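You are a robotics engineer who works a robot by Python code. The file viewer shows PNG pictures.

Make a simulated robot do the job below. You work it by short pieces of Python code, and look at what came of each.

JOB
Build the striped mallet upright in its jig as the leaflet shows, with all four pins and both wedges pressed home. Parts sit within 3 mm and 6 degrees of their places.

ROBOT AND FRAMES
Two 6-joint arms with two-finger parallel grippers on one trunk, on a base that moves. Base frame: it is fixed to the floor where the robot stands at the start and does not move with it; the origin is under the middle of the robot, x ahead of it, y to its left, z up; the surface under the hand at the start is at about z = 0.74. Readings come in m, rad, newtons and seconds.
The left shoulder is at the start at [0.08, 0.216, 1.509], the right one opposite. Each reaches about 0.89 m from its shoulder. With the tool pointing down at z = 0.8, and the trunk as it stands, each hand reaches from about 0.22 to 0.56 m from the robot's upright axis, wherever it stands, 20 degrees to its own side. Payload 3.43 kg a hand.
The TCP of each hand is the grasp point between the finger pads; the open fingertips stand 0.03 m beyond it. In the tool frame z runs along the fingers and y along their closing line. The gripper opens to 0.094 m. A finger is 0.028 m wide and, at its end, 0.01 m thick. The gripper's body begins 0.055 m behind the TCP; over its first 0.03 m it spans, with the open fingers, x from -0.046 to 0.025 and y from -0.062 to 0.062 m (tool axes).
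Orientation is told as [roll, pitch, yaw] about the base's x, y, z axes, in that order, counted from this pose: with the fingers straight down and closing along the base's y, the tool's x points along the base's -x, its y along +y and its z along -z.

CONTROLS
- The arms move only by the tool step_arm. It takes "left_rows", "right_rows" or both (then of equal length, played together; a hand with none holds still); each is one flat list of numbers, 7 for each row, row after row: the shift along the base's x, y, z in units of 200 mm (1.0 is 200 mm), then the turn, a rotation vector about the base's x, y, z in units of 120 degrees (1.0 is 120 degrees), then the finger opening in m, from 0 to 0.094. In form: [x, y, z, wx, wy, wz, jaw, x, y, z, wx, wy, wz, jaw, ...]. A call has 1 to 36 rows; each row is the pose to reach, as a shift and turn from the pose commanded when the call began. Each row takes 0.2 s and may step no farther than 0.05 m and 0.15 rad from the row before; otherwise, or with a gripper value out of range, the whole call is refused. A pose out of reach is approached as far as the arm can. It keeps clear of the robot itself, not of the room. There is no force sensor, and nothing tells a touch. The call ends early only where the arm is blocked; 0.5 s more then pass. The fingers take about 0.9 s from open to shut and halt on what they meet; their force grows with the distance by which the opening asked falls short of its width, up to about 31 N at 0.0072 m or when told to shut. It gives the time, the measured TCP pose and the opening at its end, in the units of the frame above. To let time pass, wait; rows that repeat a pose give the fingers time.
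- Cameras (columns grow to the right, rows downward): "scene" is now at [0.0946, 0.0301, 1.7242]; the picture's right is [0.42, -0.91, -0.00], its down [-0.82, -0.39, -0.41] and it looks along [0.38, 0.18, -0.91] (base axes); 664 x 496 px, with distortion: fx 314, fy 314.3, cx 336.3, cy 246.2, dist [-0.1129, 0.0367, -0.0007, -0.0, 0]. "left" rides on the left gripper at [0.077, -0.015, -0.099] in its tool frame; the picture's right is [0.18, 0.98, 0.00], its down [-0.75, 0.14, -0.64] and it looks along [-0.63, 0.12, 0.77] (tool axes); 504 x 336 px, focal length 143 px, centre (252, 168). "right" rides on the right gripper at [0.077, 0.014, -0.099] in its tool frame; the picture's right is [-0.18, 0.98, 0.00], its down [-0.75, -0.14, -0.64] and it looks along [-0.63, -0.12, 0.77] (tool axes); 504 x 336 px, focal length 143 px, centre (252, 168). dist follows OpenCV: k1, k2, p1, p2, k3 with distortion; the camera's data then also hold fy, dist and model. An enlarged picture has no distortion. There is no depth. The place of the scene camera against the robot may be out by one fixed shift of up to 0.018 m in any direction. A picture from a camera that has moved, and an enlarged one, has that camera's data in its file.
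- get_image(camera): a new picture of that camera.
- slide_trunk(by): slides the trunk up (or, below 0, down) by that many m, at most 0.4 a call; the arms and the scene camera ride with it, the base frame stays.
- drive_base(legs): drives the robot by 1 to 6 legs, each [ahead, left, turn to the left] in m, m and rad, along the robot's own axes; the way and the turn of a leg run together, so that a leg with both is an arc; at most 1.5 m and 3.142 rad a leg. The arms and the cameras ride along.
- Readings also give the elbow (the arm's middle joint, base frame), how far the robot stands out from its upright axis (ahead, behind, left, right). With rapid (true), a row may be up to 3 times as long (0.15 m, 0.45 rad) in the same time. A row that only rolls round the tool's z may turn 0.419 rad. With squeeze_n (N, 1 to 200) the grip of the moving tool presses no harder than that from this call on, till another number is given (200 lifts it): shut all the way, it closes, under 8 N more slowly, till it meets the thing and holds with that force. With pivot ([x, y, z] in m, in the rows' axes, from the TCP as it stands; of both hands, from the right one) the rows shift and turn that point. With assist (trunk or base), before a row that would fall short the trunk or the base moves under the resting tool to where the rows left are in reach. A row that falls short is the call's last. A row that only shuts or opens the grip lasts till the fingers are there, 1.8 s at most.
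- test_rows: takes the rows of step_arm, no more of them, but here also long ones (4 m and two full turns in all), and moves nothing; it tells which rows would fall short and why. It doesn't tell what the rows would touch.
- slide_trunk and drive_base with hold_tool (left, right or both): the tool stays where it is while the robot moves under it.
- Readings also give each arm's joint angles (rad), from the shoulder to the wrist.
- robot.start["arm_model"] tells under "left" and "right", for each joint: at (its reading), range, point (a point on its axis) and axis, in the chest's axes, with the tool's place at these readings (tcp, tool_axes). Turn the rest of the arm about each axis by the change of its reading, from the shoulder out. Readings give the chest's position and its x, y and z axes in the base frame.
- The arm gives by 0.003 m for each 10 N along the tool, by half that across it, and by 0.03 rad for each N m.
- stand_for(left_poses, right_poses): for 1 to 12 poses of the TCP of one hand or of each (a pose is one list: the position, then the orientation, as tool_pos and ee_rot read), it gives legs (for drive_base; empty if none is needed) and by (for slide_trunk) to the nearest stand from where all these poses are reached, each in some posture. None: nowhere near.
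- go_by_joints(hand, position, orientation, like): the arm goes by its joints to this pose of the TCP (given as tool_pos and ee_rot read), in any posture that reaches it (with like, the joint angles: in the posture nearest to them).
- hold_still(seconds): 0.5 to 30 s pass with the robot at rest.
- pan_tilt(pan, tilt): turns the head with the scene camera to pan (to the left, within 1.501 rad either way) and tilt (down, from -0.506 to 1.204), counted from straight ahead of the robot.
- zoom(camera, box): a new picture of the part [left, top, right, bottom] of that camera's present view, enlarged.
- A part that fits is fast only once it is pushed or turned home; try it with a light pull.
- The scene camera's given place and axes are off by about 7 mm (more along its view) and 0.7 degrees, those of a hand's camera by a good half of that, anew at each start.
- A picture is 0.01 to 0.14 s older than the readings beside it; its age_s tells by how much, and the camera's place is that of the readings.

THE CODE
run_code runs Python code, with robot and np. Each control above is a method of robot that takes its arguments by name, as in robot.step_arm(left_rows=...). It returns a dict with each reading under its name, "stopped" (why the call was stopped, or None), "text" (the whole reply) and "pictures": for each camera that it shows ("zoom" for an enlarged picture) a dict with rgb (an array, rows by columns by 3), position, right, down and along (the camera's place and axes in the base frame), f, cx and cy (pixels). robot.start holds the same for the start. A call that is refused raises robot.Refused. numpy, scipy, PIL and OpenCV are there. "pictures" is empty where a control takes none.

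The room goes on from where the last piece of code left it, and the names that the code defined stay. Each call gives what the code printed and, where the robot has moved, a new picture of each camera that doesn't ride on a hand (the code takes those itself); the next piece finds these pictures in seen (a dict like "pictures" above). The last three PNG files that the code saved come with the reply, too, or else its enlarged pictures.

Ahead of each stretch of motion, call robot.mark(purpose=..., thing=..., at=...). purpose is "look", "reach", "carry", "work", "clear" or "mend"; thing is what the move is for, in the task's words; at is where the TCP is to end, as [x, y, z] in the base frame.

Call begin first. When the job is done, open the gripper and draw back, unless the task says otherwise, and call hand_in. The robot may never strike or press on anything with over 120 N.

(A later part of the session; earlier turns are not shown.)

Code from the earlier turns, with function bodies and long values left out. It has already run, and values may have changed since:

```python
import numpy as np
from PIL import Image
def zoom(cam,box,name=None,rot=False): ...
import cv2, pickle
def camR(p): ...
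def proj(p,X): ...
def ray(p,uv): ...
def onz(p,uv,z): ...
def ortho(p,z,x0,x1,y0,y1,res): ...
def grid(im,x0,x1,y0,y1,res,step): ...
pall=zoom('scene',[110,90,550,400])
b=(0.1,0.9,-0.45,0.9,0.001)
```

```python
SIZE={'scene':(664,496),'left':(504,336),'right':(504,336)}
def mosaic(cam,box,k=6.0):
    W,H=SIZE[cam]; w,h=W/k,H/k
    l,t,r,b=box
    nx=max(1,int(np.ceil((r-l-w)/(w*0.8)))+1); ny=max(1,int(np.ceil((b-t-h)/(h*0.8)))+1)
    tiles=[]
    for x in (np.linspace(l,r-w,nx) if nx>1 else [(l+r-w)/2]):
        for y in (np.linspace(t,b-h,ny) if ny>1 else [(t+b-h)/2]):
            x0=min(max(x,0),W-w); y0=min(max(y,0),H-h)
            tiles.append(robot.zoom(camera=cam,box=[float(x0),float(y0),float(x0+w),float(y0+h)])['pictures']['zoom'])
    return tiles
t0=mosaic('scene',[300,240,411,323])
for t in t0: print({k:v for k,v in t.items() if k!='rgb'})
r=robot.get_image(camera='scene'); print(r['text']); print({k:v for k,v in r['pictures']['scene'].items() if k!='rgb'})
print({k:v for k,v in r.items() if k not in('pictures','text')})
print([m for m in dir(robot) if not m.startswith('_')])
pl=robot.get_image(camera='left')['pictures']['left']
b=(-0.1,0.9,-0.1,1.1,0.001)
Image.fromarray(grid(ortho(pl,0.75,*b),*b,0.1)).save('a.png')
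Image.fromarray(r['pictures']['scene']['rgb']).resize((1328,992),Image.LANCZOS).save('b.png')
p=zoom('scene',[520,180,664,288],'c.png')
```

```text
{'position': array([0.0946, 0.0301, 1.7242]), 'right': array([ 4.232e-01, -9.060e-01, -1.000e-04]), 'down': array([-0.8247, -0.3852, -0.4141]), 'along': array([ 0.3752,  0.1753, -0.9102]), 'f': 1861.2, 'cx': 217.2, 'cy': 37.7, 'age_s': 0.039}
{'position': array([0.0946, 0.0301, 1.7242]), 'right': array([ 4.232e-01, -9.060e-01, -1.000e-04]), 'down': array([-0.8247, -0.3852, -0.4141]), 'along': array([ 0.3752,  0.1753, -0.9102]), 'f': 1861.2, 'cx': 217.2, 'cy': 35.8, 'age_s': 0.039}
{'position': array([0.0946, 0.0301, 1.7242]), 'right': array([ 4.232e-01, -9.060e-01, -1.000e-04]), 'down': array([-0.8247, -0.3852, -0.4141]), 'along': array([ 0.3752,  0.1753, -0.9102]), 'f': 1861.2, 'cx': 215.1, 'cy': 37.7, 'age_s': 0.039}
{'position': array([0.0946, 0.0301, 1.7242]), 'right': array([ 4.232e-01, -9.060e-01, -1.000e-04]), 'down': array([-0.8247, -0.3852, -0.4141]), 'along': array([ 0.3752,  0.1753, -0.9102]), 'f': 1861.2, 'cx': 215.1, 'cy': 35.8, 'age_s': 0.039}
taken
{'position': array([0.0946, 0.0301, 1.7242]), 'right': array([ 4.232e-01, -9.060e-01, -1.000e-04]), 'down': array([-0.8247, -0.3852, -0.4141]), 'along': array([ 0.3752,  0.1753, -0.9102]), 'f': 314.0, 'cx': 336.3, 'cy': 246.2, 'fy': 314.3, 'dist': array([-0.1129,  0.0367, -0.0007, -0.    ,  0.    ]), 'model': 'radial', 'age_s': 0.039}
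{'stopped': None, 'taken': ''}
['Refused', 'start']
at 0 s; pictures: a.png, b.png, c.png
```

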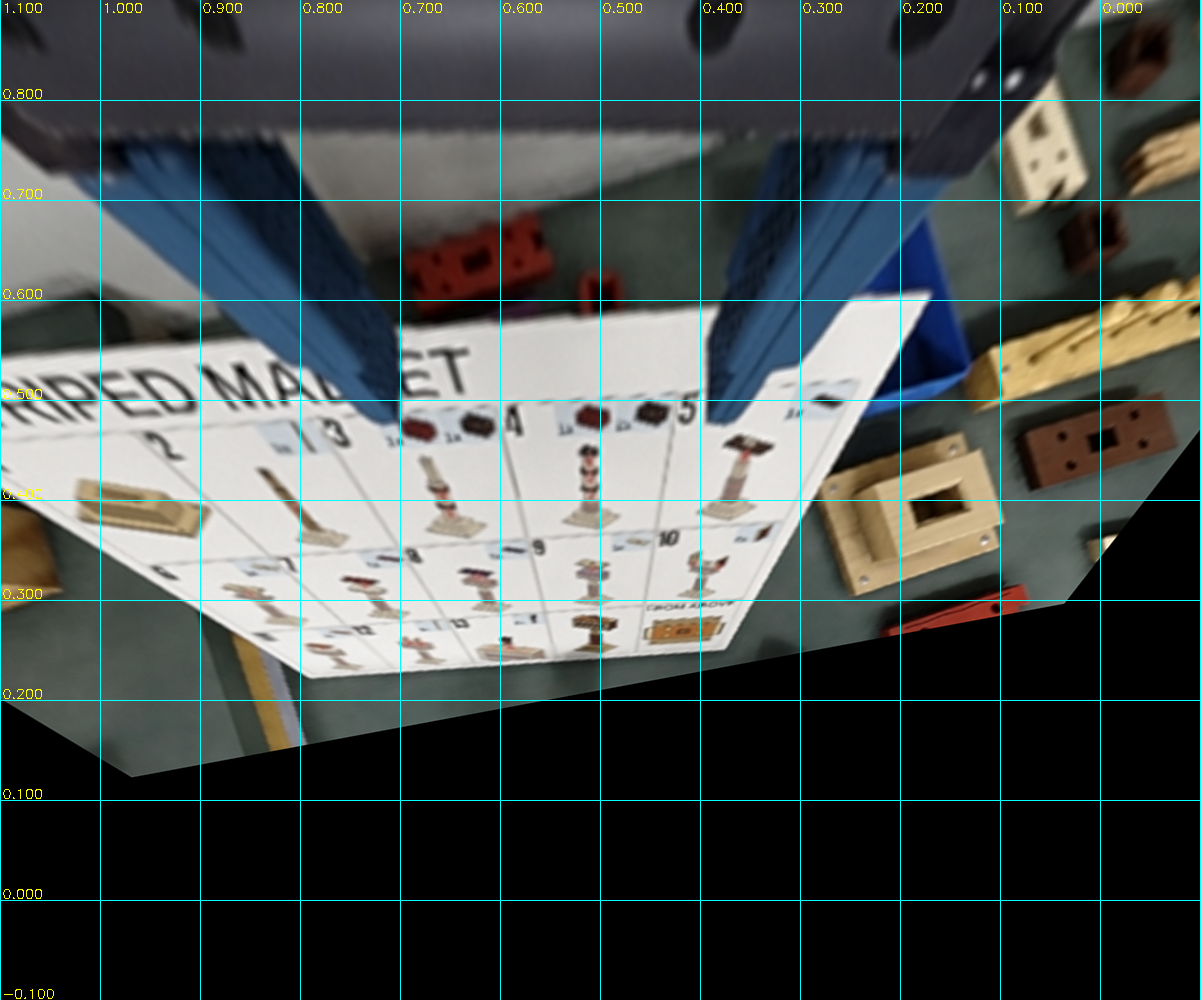

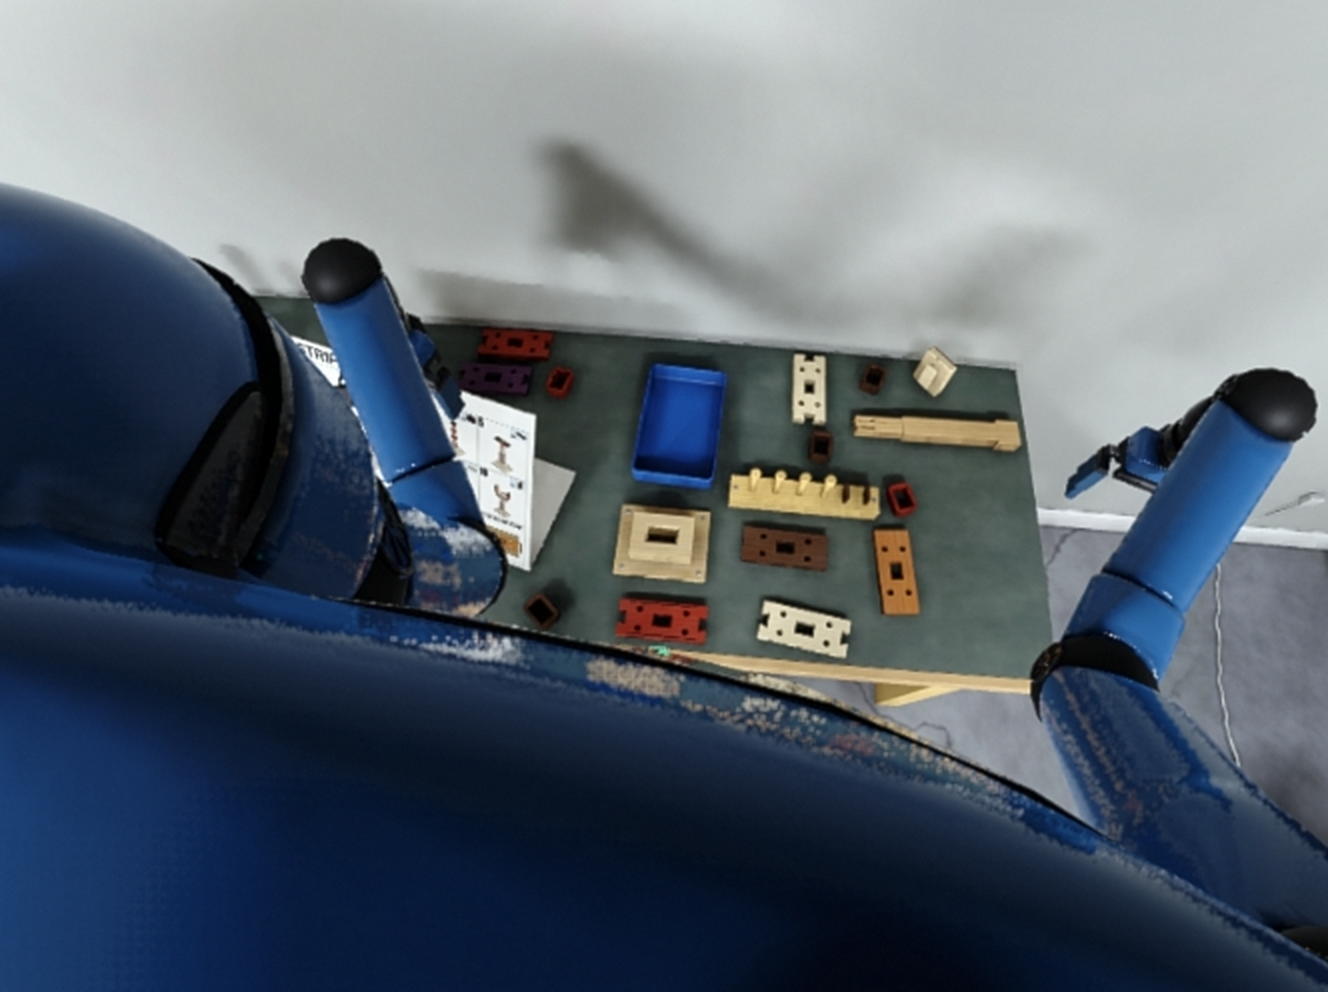

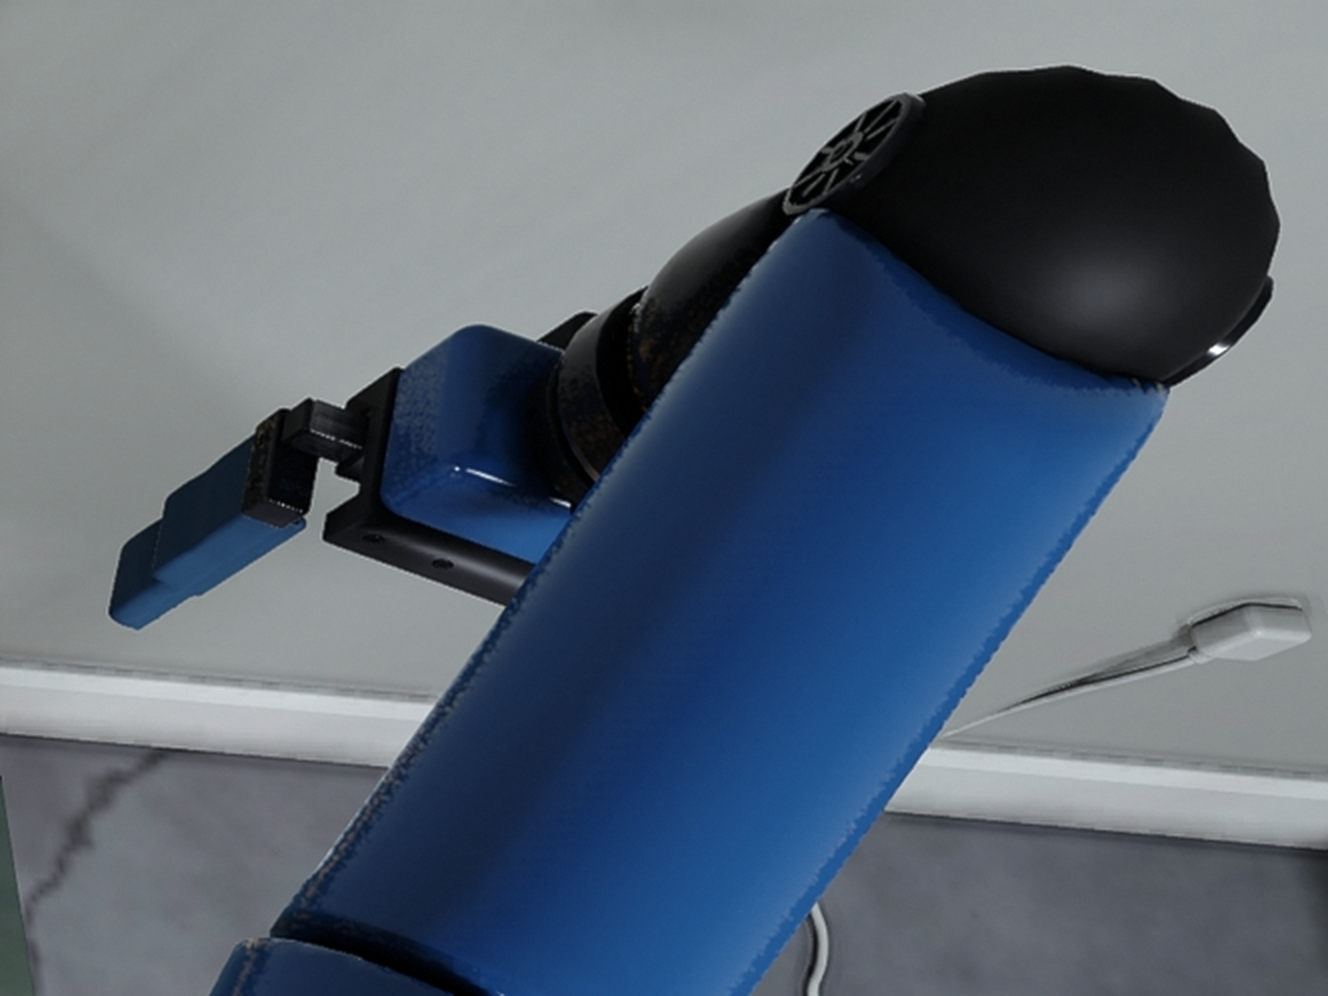

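```python
import time,os
os.makedirs('snaps',exist_ok=True)
LAST={'r':robot.start}
SN={}
def snap(cam,box=None,name=None,k=6):
    W,H=SIZE[cam]; w,h=int(round(W/k)),int(round(H/k))
    if box is None: box=[0,0,W,H]
    l,t,r,b=[int(round(v)) for v in box]
    l=max(l,0);t=max(t,0);r=min(r,W);b=min(b,H)
    nx=max(1,int(np.ceil((r-l-w)/(w*0.92)))+1); ny=max(1,int(np.ceil((b-t-h)/(h*0.92)))+1)
    tiles=[]
    for x in (np.linspace(l,r-w,nx) if nx>1 else [(l+r-w)/2]):
        for y in (np.linspace(t,b-h,ny) if ny>1 else [(t+b-h)/2]):
            x0=int(round(min(max(x,0),W-w))); y0=int(round(min(max(y,0),H-h)))
            tiles.append(robot.zoom(camera=cam,box=[x0,y0,x0+w,y0+h])['pictures']['zoom'])
    f=tiles[0]['f']
    ext=np.array([[(-q['cx'])*f/q['f'],(-q['cy'])*f/q['f'],(W-q['cx'])*f/q['f'],(H-q['cy'])*f/q['f']] for q in tiles])
    x0,y0=ext[:,0].min(),ext[:,1].min(); CW,CH=int(ext[:,2].max()-x0),int(ext[:,3].max()-y0)
    acc=np.zeros((CH,CW,3),np.float32); ws=np.zeros((CH,CW),np.float32)
    wt=np.minimum(np.minimum(np.arange(W),np.arange(W)[::-1])[None,:],np.minimum(np.arange(H),np.arange(H)[::-1])[:,None]).astype(np.float32)
    wt=np.clip(wt-1,0,25)+1e-3
    for q in tiles:
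        s=f/q['f']; M=np.array([[s,0,-q['cx']*s-x0],[0,s,-q['cy']*s-y0]])
        a=cv2.warpAffine(q['rgb'].astype(np.float32),M,(CW,CH),flags=cv2.INTER_CUBIC,borderMode=cv2.BORDER_REPLICATE)
        ww=cv2.warpAffine(wt,M,(CW,CH),flags=cv2.INTER_LINEAR)
        acc+=a*ww[...,None]; ws+=ww
    im=np.clip(acc/np.maximum(ws,1e-6)[...,None],0,255).astype(np.uint8)
    p={kk:np.array(tiles[0][kk]) for kk in('position','right','down','along')}
    p.update(rgb=im,f=f,cx=-x0,cy=-y0,cam=cam,read={kk:v for kk,v in LAST['r'].items() if kk not in('pictures','text','arm_model')})
    if name:
        SN[name]=p; pickle.dump(p,open('snaps/%s.pk'%name,'wb'))
    return p
t=time.time()
s0=snap('scene',[215,150,530,345],'s0');print(time.time()-t,s0['rgb'].shape,s0['f'])
l0=snap('left',[0,0,504,240],'l0');print(time.time()-t)
r0=snap('right',[100,0,504,240],'r0');print(time.time()-t)
for n in['s0','l0','r0']:
    im=Image.fromarray(SN[n]['rgb']); print(im.size); im.save(n+'.png')
print(robot.start['left_tool_pos'],robot.start['left_joint angles'])
```

```text
11.068371295928955 (1203, 1910, 3) 1824.9
37.92109823226929
57.14992427825928
(1910, 1203)
(3024, 1440)
(2424, 1440)
[0.355, 0.5278, 1.0603] [0.85, 0.218, 0.0, 1.794, 0.0, -2.011, -0.85]
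at 0 s; pictures: s0.png
```

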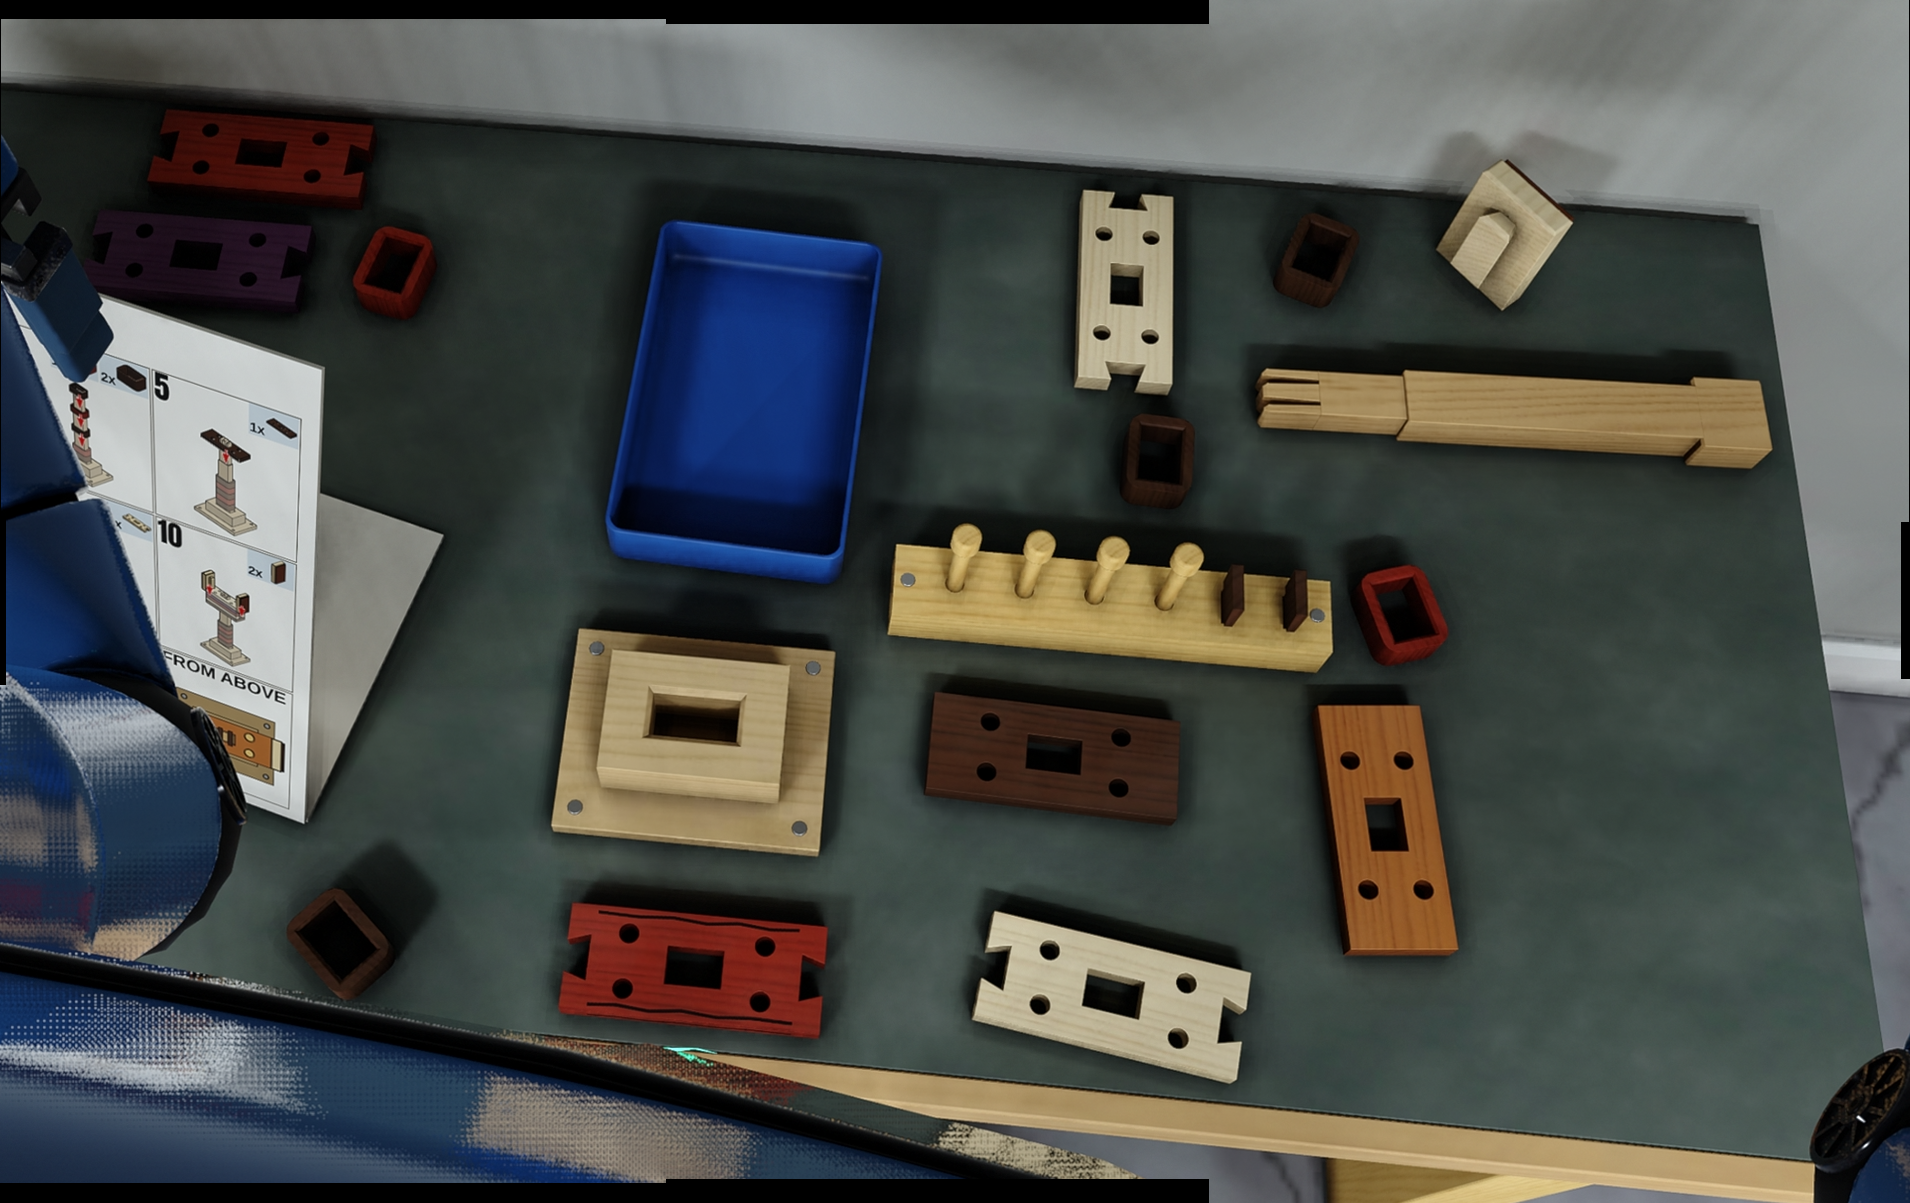

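```python
np.set_printoptions(precision=4,suppress=True,linewidth=160)
def crop(p,box,name,scale=1.0):
    im=Image.fromarray(p['rgb'] if isinstance(p,dict) else p).crop(box)
    im.resize((int(im.width*scale),int(im.height*scale)),Image.LANCZOS).save(name)
crop(l0,(0,0,1500,1400),'a.png'); crop(r0,(900,0,2424,1300),'b.png')
def show(p,pts,z):
    X=onz(p,pts,z); print(X[:,:2].round(4).tolist(),'sides',np.linalg.norm(np.roll(X,-1,0)-X,axis=1), 'ang',np.degrees(np.arctan2(*(np.roll(X,-1,0)-X)[:,1::-1].T)).round(1))
show(s0,[(933,692),(1180,721),(1176,817),(925,789)],0.754)
show(s0,[(990,721),(1121,737),(1118,788),(986,771)],0.754)
show(s0,[(1028,735),(1082,741),(1081,774),(1026,768)],0.754)
show(s0,[(579,628),(835,652),(819,849),(552,824)],0.75)
show(s0,[(612,649),(789,665),(779,784),(597,767)],0.785)
show(s0,[(650,686),(746,694),(740,745),(643,737)],0.785)
show(s0,[(1692,377),(1760,381),(1772,448),(1703,446)],0.765)
show(s0,[(1405,370),(1694,385),(1702,438),(1408,420)],0.765)
show(s0,[(1270,368),(1403,376),(1406,416),(1266,409)],0.762)
show(s0,[(896,544),(1331,581),(1333,652),(891,614)],0.775)
show(s0,[(0,90),(1759,224),(1880,1040),(940,1075)],0.74)
```

```text
[[0.4889, 0.0835], [0.5317, -0.0499], [0.4771, -0.0665], [0.4333, 0.0655]] sides [0.1401 0.0571 0.1391 0.0584] ang [ -72.2 -163.1  108.3   18. ]
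[[0.4862, 0.0476], [0.5085, -0.0229], [0.4794, -0.0317], [0.4575, 0.0386]] sides [0.0739 0.0305 0.0736 0.0301] ang [ -72.4 -163.2  107.3   17.3]
[[0.4874, 0.025], [0.497, -0.0038], [0.4783, -0.0102], [0.4686, 0.019]] sides [0.0304 0.0197 0.0307 0.0198] ang [ -71.7 -161.2  108.4   17.9]
[[0.4403, 0.2854], [0.4895, 0.1445], [0.3779, 0.1053], [0.3284, 0.2453]] sides [0.1493 0.1182 0.1485 0.1189] ang [ -70.8 -160.7  109.5   19.7]
[[0.4243, 0.2538], [0.4573, 0.1604], [0.3918, 0.1368], [0.3588, 0.2302]] sides [0.099  0.0696 0.099  0.0696] ang [ -70.5 -160.2  109.4   19.8]
[[0.4134, 0.2248], [0.4315, 0.1748], [0.4031, 0.1653], [0.3849, 0.2152]] sides [0.0532 0.03   0.0531 0.0301] ang [ -70.1 -161.5  110.    18.7]
[[0.8714, -0.2584], [0.8861, -0.2966], [0.8423, -0.313], [0.8262, -0.2752]] sides [0.0409 0.0467 0.0411 0.0482] ang [ -68.9 -159.6  113.1   20.3]
[[0.8021, -0.0983], [0.8662, -0.2608], [0.8314, -0.2734], [0.7687, -0.1099]] sides [0.1747 0.037  0.1751 0.0353] ang [ -68.5 -160.1  111.    19.2]
[[0.7706, -0.0232], [0.7996, -0.0988], [0.773, -0.1084], [0.7418, -0.03]] sides [0.081  0.0283 0.0844 0.0296] ang [ -69.  -160.1  111.7   13.3]
[[0.5563, 0.1367], [0.64, -0.0984], [0.598, -0.1126], [0.5142, 0.1221]] sides [0.2496 0.0443 0.2492 0.0445] ang [ -70.4 -161.3  109.6   19.2]
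[[0.6321, 0.8235], [1.0259, -0.2795], [0.524, -0.4489], [0.2949, -0.0018]] sides [1.1713 0.5298 0.5024 0.8915] ang [ -70.3 -161.4  117.1   67.8]
at 0 s; pictures: a.png, b.png
```

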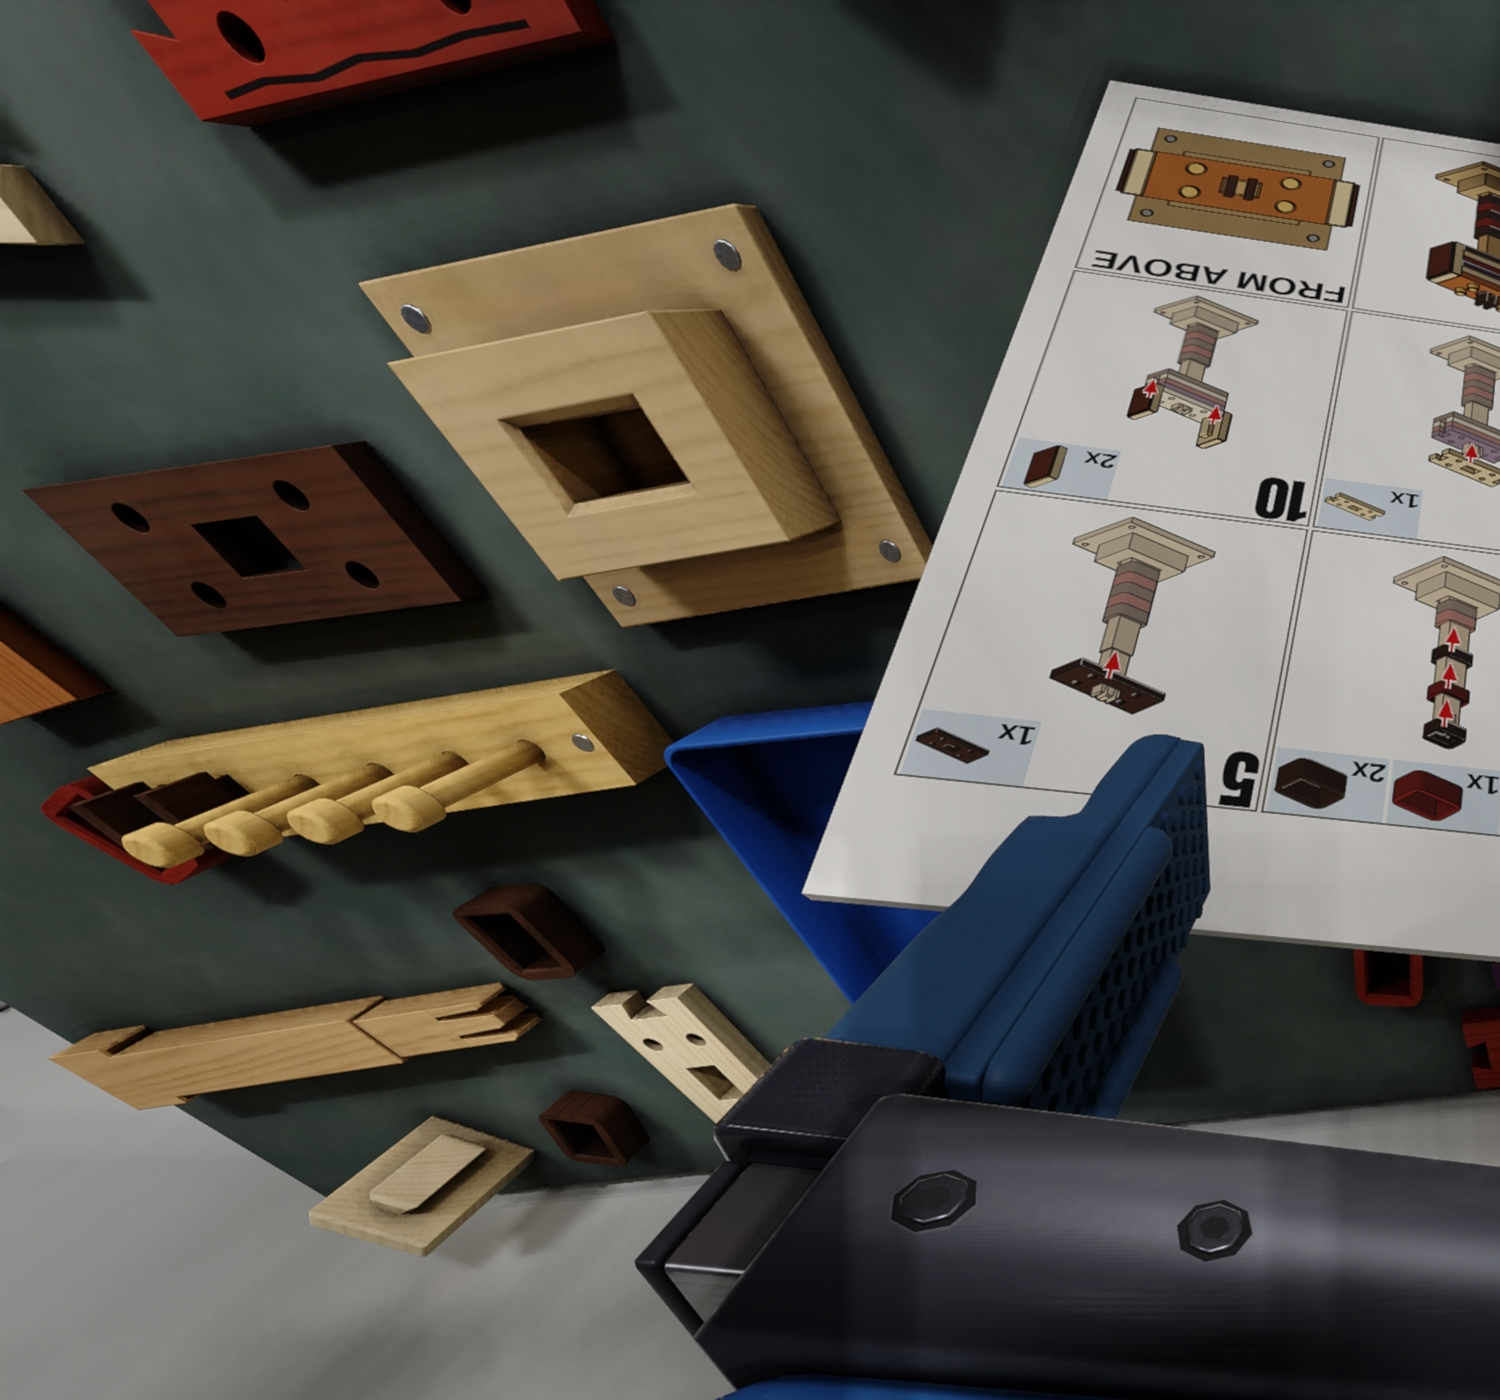

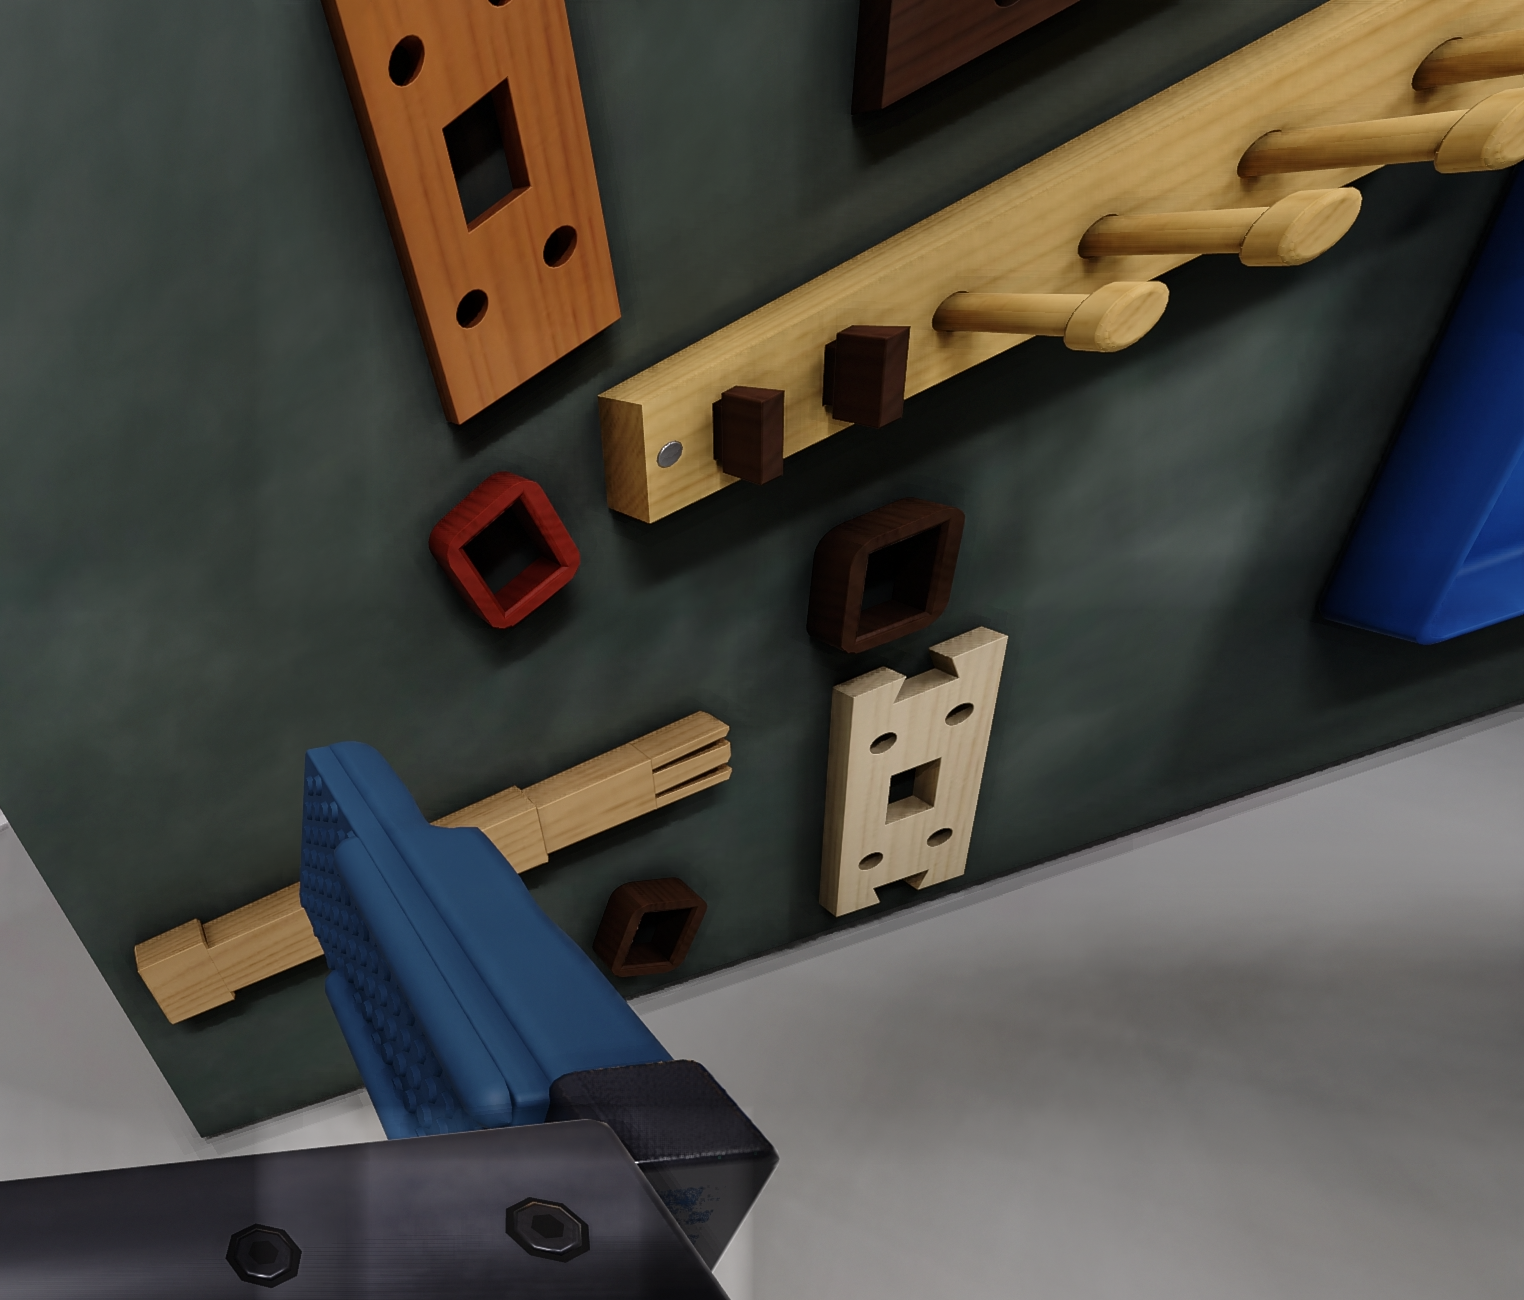

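```python
src=r'''
import numpy as np, cv2
from scipy.spatial.transform import Rotation as Rot
from scipy.ndimage import map_coordinates
from PIL import Image
class Mesh:
    def __init__(s): s.faces=[]; s.A=[]; s.B=[]; s.N1=[]; s.N2=[]; s.sil=[]
    def edge(s,A,B,n1=None,n2=None,sil=None):
        n=len(A); s.A.append(A); s.B.append(B)
        s.N1.append(np.zeros((n,3)) if n1 is None else n1); s.N2.append(np.zeros((n,3)) if n2 is None else n2)
        s.sil.append(np.zeros(n,bool) if sil is None else sil)
    def loop(s,R): s.edge(R,np.roll(R,-1,0))
    def loft(s,rings,sharp=None,long=None):
        # long: bool per vertex, True = longitudinal edge is sharp; else silhouette only
        for i,R in enumerate(rings):
            if sharp is None or sharp[i]: s.loop(R)
        for a,b in zip(rings[:-1],rings[1:]):
            a2,b2=np.roll(a,-1,0),np.roll(b,-1,0)
            n=np.cross(b2-a,b-a2)
            s.faces+= [(q,()) for q in np.stack([a,a2,b2,b],1)]
            sil=np.zeros(len(a),bool) if long is None else ~np.asarray(long,bool)
            s.edge(a,b,n,np.roll(n,1,0),sil)
    def cap(s,R,holes=()): s.faces.append((R,holes))
    def done(s):
        s.A=np.concatenate(s.A);s.B=np.concatenate(s.B);s.N1=np.concatenate(s.N1);s.N2=np.concatenate(s.N2);s.sil=np.concatenate(s.sil);return s
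def at(xy,z): xy=np.asarray(xy,float); return np.c_[xy,np.full(len(xy),z)]
def rect(l,w,c=(0,0)): return np.array([[l,w],[-l,w],[-l,-w],[l,-w]])/2+c
def circ(d,c=(0,0),n=20): a=np.arange(n)*2*np.pi/n; return np.c_[np.cos(a),np.sin(a)]*d/2+c
def rrect(l,w,r,n=4):
    o=[]
    for k,(sx,sy) in enumerate([(1,1),(-1,1),(-1,-1),(1,-1)]):
        a=(k+np.arange(n+1)/n)*np.pi/2
        o.append(np.c_[sx*(l/2-r)+r*np.cos(a),sy*(w/2-r)+r*np.sin(a)])
    return np.concatenate(o)
def box(m,l,w,z0,z1,holes=(),c=(0,0)):
    R=rect(l,w,c); m.loft([at(R,z0),at(R,z1)]); m.cap(at(R,z1),holes); m.cap(at(R,z0))
def plate(P,dove):
    m=Mesh(); L,W,T=P['pL'],P['pW'],P['pT']
    if dove:
        a,b,d=P['pDm']/2,P['pDi']/2,P['pDd']
        h=np.array([[L/2,-W/2],[L/2,-a],[L/2-d,-b],[L/2-d,b],[L/2,a],[L/2,W/2]]); R=np.r_[h,-h]
    else: R=rect(L,W)
    m.loft([at(R,0),at(R,T)])
    H=[rect(P['pHl'],P['pHw'])]+[circ(P['pPd'],(sx*P['pPx'],sy*P['pPy'])) for sx in(1,-1) for sy in(1,-1)]
    for i,h in enumerate(H):
        m.loft([at(h,T*0.3),at(h,T)],sharp=[0,1],long=np.full(len(h),i==0))
    m.cap(at(R,T),[at(h,T) for h in H]); m.cap(at(R,0),[at(h,0) for h in H]); return m.done()
def ring(P):
    m=Mesh(); H=P['rH']; R=rrect(P['rL'],P['rW'],P['rR']); c=P['rC']
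    m.loft([at(R,0),at(R,H)],long=np.zeros(len(R)))
    i=rect(P['rIl'],P['rIw']); o=rect(P['rIl']+2*c,P['rIw']+2*c)
    m.loft([at(o,0),at(i,P['rCz']),at(i,H-P['rCz']),at(o,H)],sharp=[1,1,1,1]); m.cap(at(R,H),[at(o,H)]); m.cap(at(R,0),[at(o,0)]); return m.done()
def handle(P):
    m=Mesh(); T=P['hT']; b,s,z1,z2=P['hB']/2,P['hS']/2,P['hZ1'],P['hZ2']
    pr=np.array([[b,0],[b,z1],[s,z1],[s,z2],[-s,z2],[-s,z1],[-b,z1],[-b,0]])
    F=[np.c_[pr[:,0],np.full(8,y),pr[:,1]] for y in(-T/2,T/2)]
    m.loft(F); m.cap(F[0]); m.cap(F[1])
    R=rect(P['hTl'],P['hTw']); R2=rect(P['hTl']-2*P['hC'],P['hTw']-2*P['hC']); Z=P['hZ3']
    m.loft([at(R,z2),at(R,Z-P['hCz']),at(R2,Z)],sharp=[1,0,0]); m.cap(at(R2,Z))
    # top edges of the three prongs, and the kerfs
    k,kw,kb,kz=P['hKx'],P['hKw']/2,P['hKb']/2,P['hKz']; X=P['hTl']/2-P['hC']; Y=P['hTw']/2-P['hC']; Yo=P['hTw']/2
    for x0,x1 in[(-X,-k-kw),(-k+kw,k-kw),(k+kw,X)]: m.loop(at(rect(x1-x0,2*Y,((x0+x1)/2,0)),Z))
    A=[];B=[]
    for sx in(1,-1):
        for sy in(1,-1):
            for e in(1,-1):
                A.append([sx*k+e*P['hKm']/2,sy*Yo,Z-P['hCz']]);B.append([sx*k+e*kb,sy*Yo,Z-kz])
    m.edge(np.array(A),np.array(B))
    return m.done()
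def jig(P):
    m=Mesh(); z1,z2=P['jZ1'],P['jZ2']
    box(m,P['jL'],P['jW'],0,z1)
    o=rect(P['jSl']+2*P['jC'],P['jSw']+2*P['jC']); i=rect(P['jSl'],P['jSw'])
    box(m,P['jBl'],P['jBw'],z1,z2,[at(o,z2)])
    m.loft([at(i,z1),at(i,z2-P['jCz']),at(o,z2)],sharp=[0,1,1])
    return m.done()
def rack(P):
    m=Mesh(); box(m,P['kL'],P['kW'],0,P['kH']); return m.done()
def pin(P):
    # origin: underside of the head
    m=Mesh(); s=circ(P['nD'],n=32); h=circ(P['nHd'],n=32); h2=circ(P['nHd']-2*P['nC'],n=32); z=np.zeros(32)
    m.loft([at(s,-P['nVis']),at(s,0)],sharp=[0,0],long=z)
    m.loft([at(h,0),at(h,P['nHh']-P['nC']),at(h2,P['nHh'])],sharp=[1,1,1],long=z); m.cap(at(h2,P['nHh'])); m.cap(at(h,0)); return m.done()
def wedge(P):
    # origin: underside of the head; x wide, y thin
    m=Mesh(); box(m,P['wL'],P['wT'],0,P['wH']); return m.done()
def face(P):
    # origin: bottom of the inner side's middle; +x points to the dovetail (into the head)
    m=Mesh(); box(m,P['fT'],P['fW'],0,P['fH'],c=(-P['fT']/2,0))
    box(m,P['fLt'],P['fW']-2*P['fLi'],P['fLi'],P['fH']-P['fLi'],c=(-P['fT']-P['fLt']/2,0))
    a,b,d=P['fDm']/2,P['fDi']/2,P['fDd']; R=np.array([[0,-a],[d,-b],[d,b],[0,a]])
    m.loft([at(R,P['fZ0']),at(R,P['fZ1'])]); m.cap(at(R,P['fZ1'])); m.cap(at(R,P['fZ0']))
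    return m.done()
SHAPES={'plate':(lambda P:plate(P,0),'p'),'dplate':(lambda P:plate(P,1),'p'),'ring':(ring,'r'),'handle':(handle,'h'),'jig':(jig,'j'),'rack':(rack,'k'),'pin':(pin,'n'),'wedge':(wedge,'w'),'face':(face,'f')}
def inpoly(q,R):
    x,y=q[:,0:1],q[:,1:2]; x1,y1=R[:,0],R[:,1]; x2,y2=np.roll(x1,-1),np.roll(y1,-1)
    with np.errstate(all='ignore'):
        return (((y1>y)!=(y2>y))&(x<(x2-x1)*(y-y1)/(y2-y1)+x1)).sum(1)%2==1
def hidden(m,C,X,eps=0.0006):
    D=X-C; L=np.linalg.norm(D,axis=1); hid=np.zeros(len(X),bool)
    lo=np.minimum(m.A.min(0),m.B.min(0))-1e-3; hi=np.maximum(m.A.max(0),m.B.max(0))+1e-3
    with np.errstate(all='ignore'):
        t1=(lo-C)/D; t2=(hi-C)/D
    tn=np.minimum(t1,t2).max(1); tf=np.maximum(t1,t2).min(1)
    cand=np.where((tn<tf)&(tn<1)&(tf>0))[0]
    if not len(cand): return hid
    D=D[cand];L=L[cand]; h=np.zeros(len(cand),bool)
    for R,holes in m.faces:
        n=np.cross(R,np.roll(R,-1,0)).sum(0); nn=np.linalg.norm(n)
        if nn<1e-12: continue
        n=n/nn
        with np.errstate(all='ignore'): t=((R[0]-C)@n)/(D@n)
        ok=np.where((t>0)&((1-t)*L>eps)&~h)[0]
        if not len(ok): continue
        ax=[i for i in range(3) if i!=np.argmax(abs(n))]
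        q=(C+t[ok,None]*D[ok])[:,ax]; ins=inpoly(q,R[:,ax])
        for H in holes: ins&=~inpoly(q,H[:,ax])
        h[ok[ins]]=True
    hid[cand]=h; return hid
def T_(R=np.eye(3),t=(0,0,0)): T=np.eye(4); T[:3,:3]=R; T[:3,3]=t; return T
def inv(T): return T_(T[:3,:3].T,-T[:3,:3].T@T[:3,3])
def ap(T,X): return np.asarray(X,float)@T[:3,:3].T+T[:3,3]
def rv(v): return Rot.from_rotvec(v).as_matrix()
def Rz(a): c,s=np.cos(a),np.sin(a); return np.array([[c,-s,0],[s,c,0],[0,0,1.]])
def Ry(a): c,s=np.cos(a),np.sin(a); return np.array([[c,0,s],[0,1,0],[-s,0,c]])
def Rx(a): c,s=np.cos(a),np.sin(a); return np.array([[1,0,0],[0,c,-s],[0,s,c]])
def pix(p,Xc): return np.stack([p['f']*Xc[...,0]/Xc[...,2]+p['cx'],p['f']*Xc[...,1]/Xc[...,2]+p['cy']],-1)
def samples(p,m,Tco,occ=(),step=7.0):
    # Tco: object -> camera ; occ: list of (mesh, its Tco)
    C=inv(Tco)[:3,3]; v=m.A-C
    use=~m.sil|(((m.N1*v).sum(1)>0)!=((m.N2*v).sum(1)>0))
    a,b=ap(Tco,m.A),ap(Tco,m.B); use&=(a[:,2]>0.01)&(b[:,2]>0.01)
    ln=np.linalg.norm(pix(p,a)-pix(p,b),axis=1); use&=ln>1.0
    E=[];Tt=[]
    for e in np.where(use)[0]:
        n=min(60,max(1,int(ln[e]/step))); E+=[e]*n; Tt+=list((np.arange(n)+0.5)/n)
    E=np.array(E,int);Tt=np.array(Tt)
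    if not len(E): return E,Tt,np.zeros((0,2)),np.zeros((0,2))
    X=m.A[E]+(m.B[E]-m.A[E])*Tt[:,None]; Xc=ap(Tco,X); uv=pix(p,Xc); H,W=p['rgb'].shape[:2]
    ok=(uv[:,0]>8)&(uv[:,0]<W-8)&(uv[:,1]>8)&(uv[:,1]<H-8)
    E,Tt,X,Xc,uv=E[ok],Tt[ok],X[ok],Xc[ok],uv[ok]
    ok=~hidden(m,C,X)
    for m2,T2 in occ:
        Ti=inv(T2); ok&=~hidden(m2,Ti[:3,3],ap(Ti,Xc),0.001)
    if 'mask' in p and len(uv): ok&=p['mask'][uv[:,1].astype(int),uv[:,0].astype(int)]==0
    E,Tt,uv=E[ok],Tt[ok],uv[ok]
    d=pix(p,b[E])-pix(p,a[E]); d/=np.linalg.norm(d,axis=1,keepdims=True)+1e-12
    return E,Tt,uv,np.c_[-d[:,1],d[:,0]]
def measure(p,uv,n,R,thr=1.2):
    if 'sm' not in p: p['sm']=cv2.GaussianBlur(p['rgb'].astype(np.float32),(0,0),0.8)
    s=np.arange(-R-2,R+2.01,0.5); tg=np.c_[n[:,1],-n[:,0]]; pr=0
    for k in(-2,0,2):
        q=(uv[:,None]+s[None,:,None]*n[:,None]+k*tg[:,None]).astype(np.float32)
        pr=pr+cv2.remap(p['sm'],q[...,0],q[...,1],cv2.INTER_LINEAR,borderMode=cv2.BORDER_REPLICATE)/3
    g=np.linalg.norm(pr[:,2:]-pr[:,:-2],axis=2); s=s[1:-1]
    pk=np.zeros_like(g,bool); pk[:,1:-1]=(g[:,1:-1]>=g[:,:-2])&(g[:,1:-1]>g[:,2:]); pk&=abs(s)<=R
    sc=np.where(pk,np.sqrt(g)*np.exp(-0.5*(s/(0.7*R))**2),0); i=np.clip(sc.argmax(1),1,len(s)-2); r=np.arange(len(uv))
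    g0,g1,g2=g[r,i-1],g[r,i],g[r,i+1]
    off=s[i]+0.5*0.5*(g0-g2)/np.minimum(g0-2*g1+g2,-1e-6)
    ok=(sc.max(1)>0)&(g1>thr)
    return off,np.where(ok,np.clip(g1/8,0.15,1),0)
'''
open('vis.py','w').write(src); exec(src)
def tri(obs):
    A=np.zeros((3,3));b=np.zeros(3)
    for p,uv in obs:
        d=ray(p,uv);M=np.eye(3)-np.outer(d,d);A+=M;b+=M@p['position']
    X=np.linalg.solve(A,b); return X,[np.round(proj(p,X)-uv,1) for p,uv in obs]
for a,b in [((597,648),(890,551)),((813,668),(624,596)),((799,828),(416,318)),((575,807),(727,255)),((612,649),(786,539)),((779,784),(388,363)),((990,721),(362,574)),((1118,788),(130,517)),((908,580),(583,742)),((966,538),(405,816)),((324,367),(802,892)),((305,823),(1110,81))]:
    print(tri([(s0,a),(l0,b)]))
for a,b in [((1317,615),(669,453)),((1350,760),(560,245)),((1403,760),(471,308)),((1187,558),(1133,312)),((1104,233),(939,837)),((1150,337),(883,742)),((1772,448),(141,970)),((1759,224),(203,1138))]:
    print(tri([(s0,a),(r0,(b[0]+900,b[1]))]))
```

```text
(array([0.4217, 0.2685, 0.7547]), [array([-7.1, 15.2]), array([ 1.3, 24.5])])
(array([0.4616, 0.1503, 0.757 ]), [array([-6.3, 16.2]), array([ 4.1, 24.3])])
(array([0.3708, 0.1201, 0.7579]), [array([-9.3, 17.1]), array([ 6.6, 34.1])])
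(array([0.3306, 0.238 , 0.7565]), [array([-10.4,  15.3]), array([ 1.6, 34. ])])
(array([0.4124, 0.2518, 0.7907]), [array([-7.1, 15.4]), array([ 2.5, 26.4])])
(array([0.3789, 0.1363, 0.7919]), [array([-8.7, 17. ]), array([ 7.3, 34.1])])
(array([0.4718, 0.0469, 0.7606]), [array([-6.9, 18.1]), array([ 6.9, 27.4])])
(array([ 0.4643, -0.0313,  0.7619]), [array([-7.3, 18.7]), array([ 9.5, 29.7])])
(array([0.5265, 0.1198, 0.7767]), [array([-4.7, 16.5]), array([ 4.7, 21.8])])
(array([0.5355, 0.095 , 0.8385]), [array([-3.5, 15.2]), array([ 5.8, 20.6])])
(array([0.4113, 0.382 , 1.003 ]), [array([-1.8, 12.9]), array([ 5.9, 27.1])])
(array([0.2613, 0.3729, 0.7501]), [array([-13.9,  12.8]), array([-8. , 37.9])])
(array([ 0.5979, -0.098 ,  0.7912]), [array([-0.6, 15.8]), array([ 8.7, 23. ])])
(array([ 0.5304, -0.1432,  0.779 ]), [array([ 2.5, 15.1]), array([12.4, 22.9])])
(array([ 0.5422, -0.1696,  0.7793]), [array([ 2.9, 15.7]), array([13.2, 22.5])])
(array([ 0.5699, -0.0168,  0.8499]), [array([-1.5, 13.3]), array([ 5.8, 25.3])])
(array([0.8092, 0.103 , 0.7654]), [array([-5. , 12.1]), array([ 1.5, 15.5])])
(array([0.747 , 0.0501, 0.7672]), [array([-4.3, 13. ]), array([ 2.6, 17.2])])
(array([ 0.8272, -0.3103,  0.7644]), [array([-10.3,  18.9]), array([ 2.6, 20.7])])
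(array([ 1.0285, -0.2791,  0.7228]), [array([-13.3,  12.4]), array([-2.6, 13.6])])
at 0 s; pictures: none, as the robot has not moved
```

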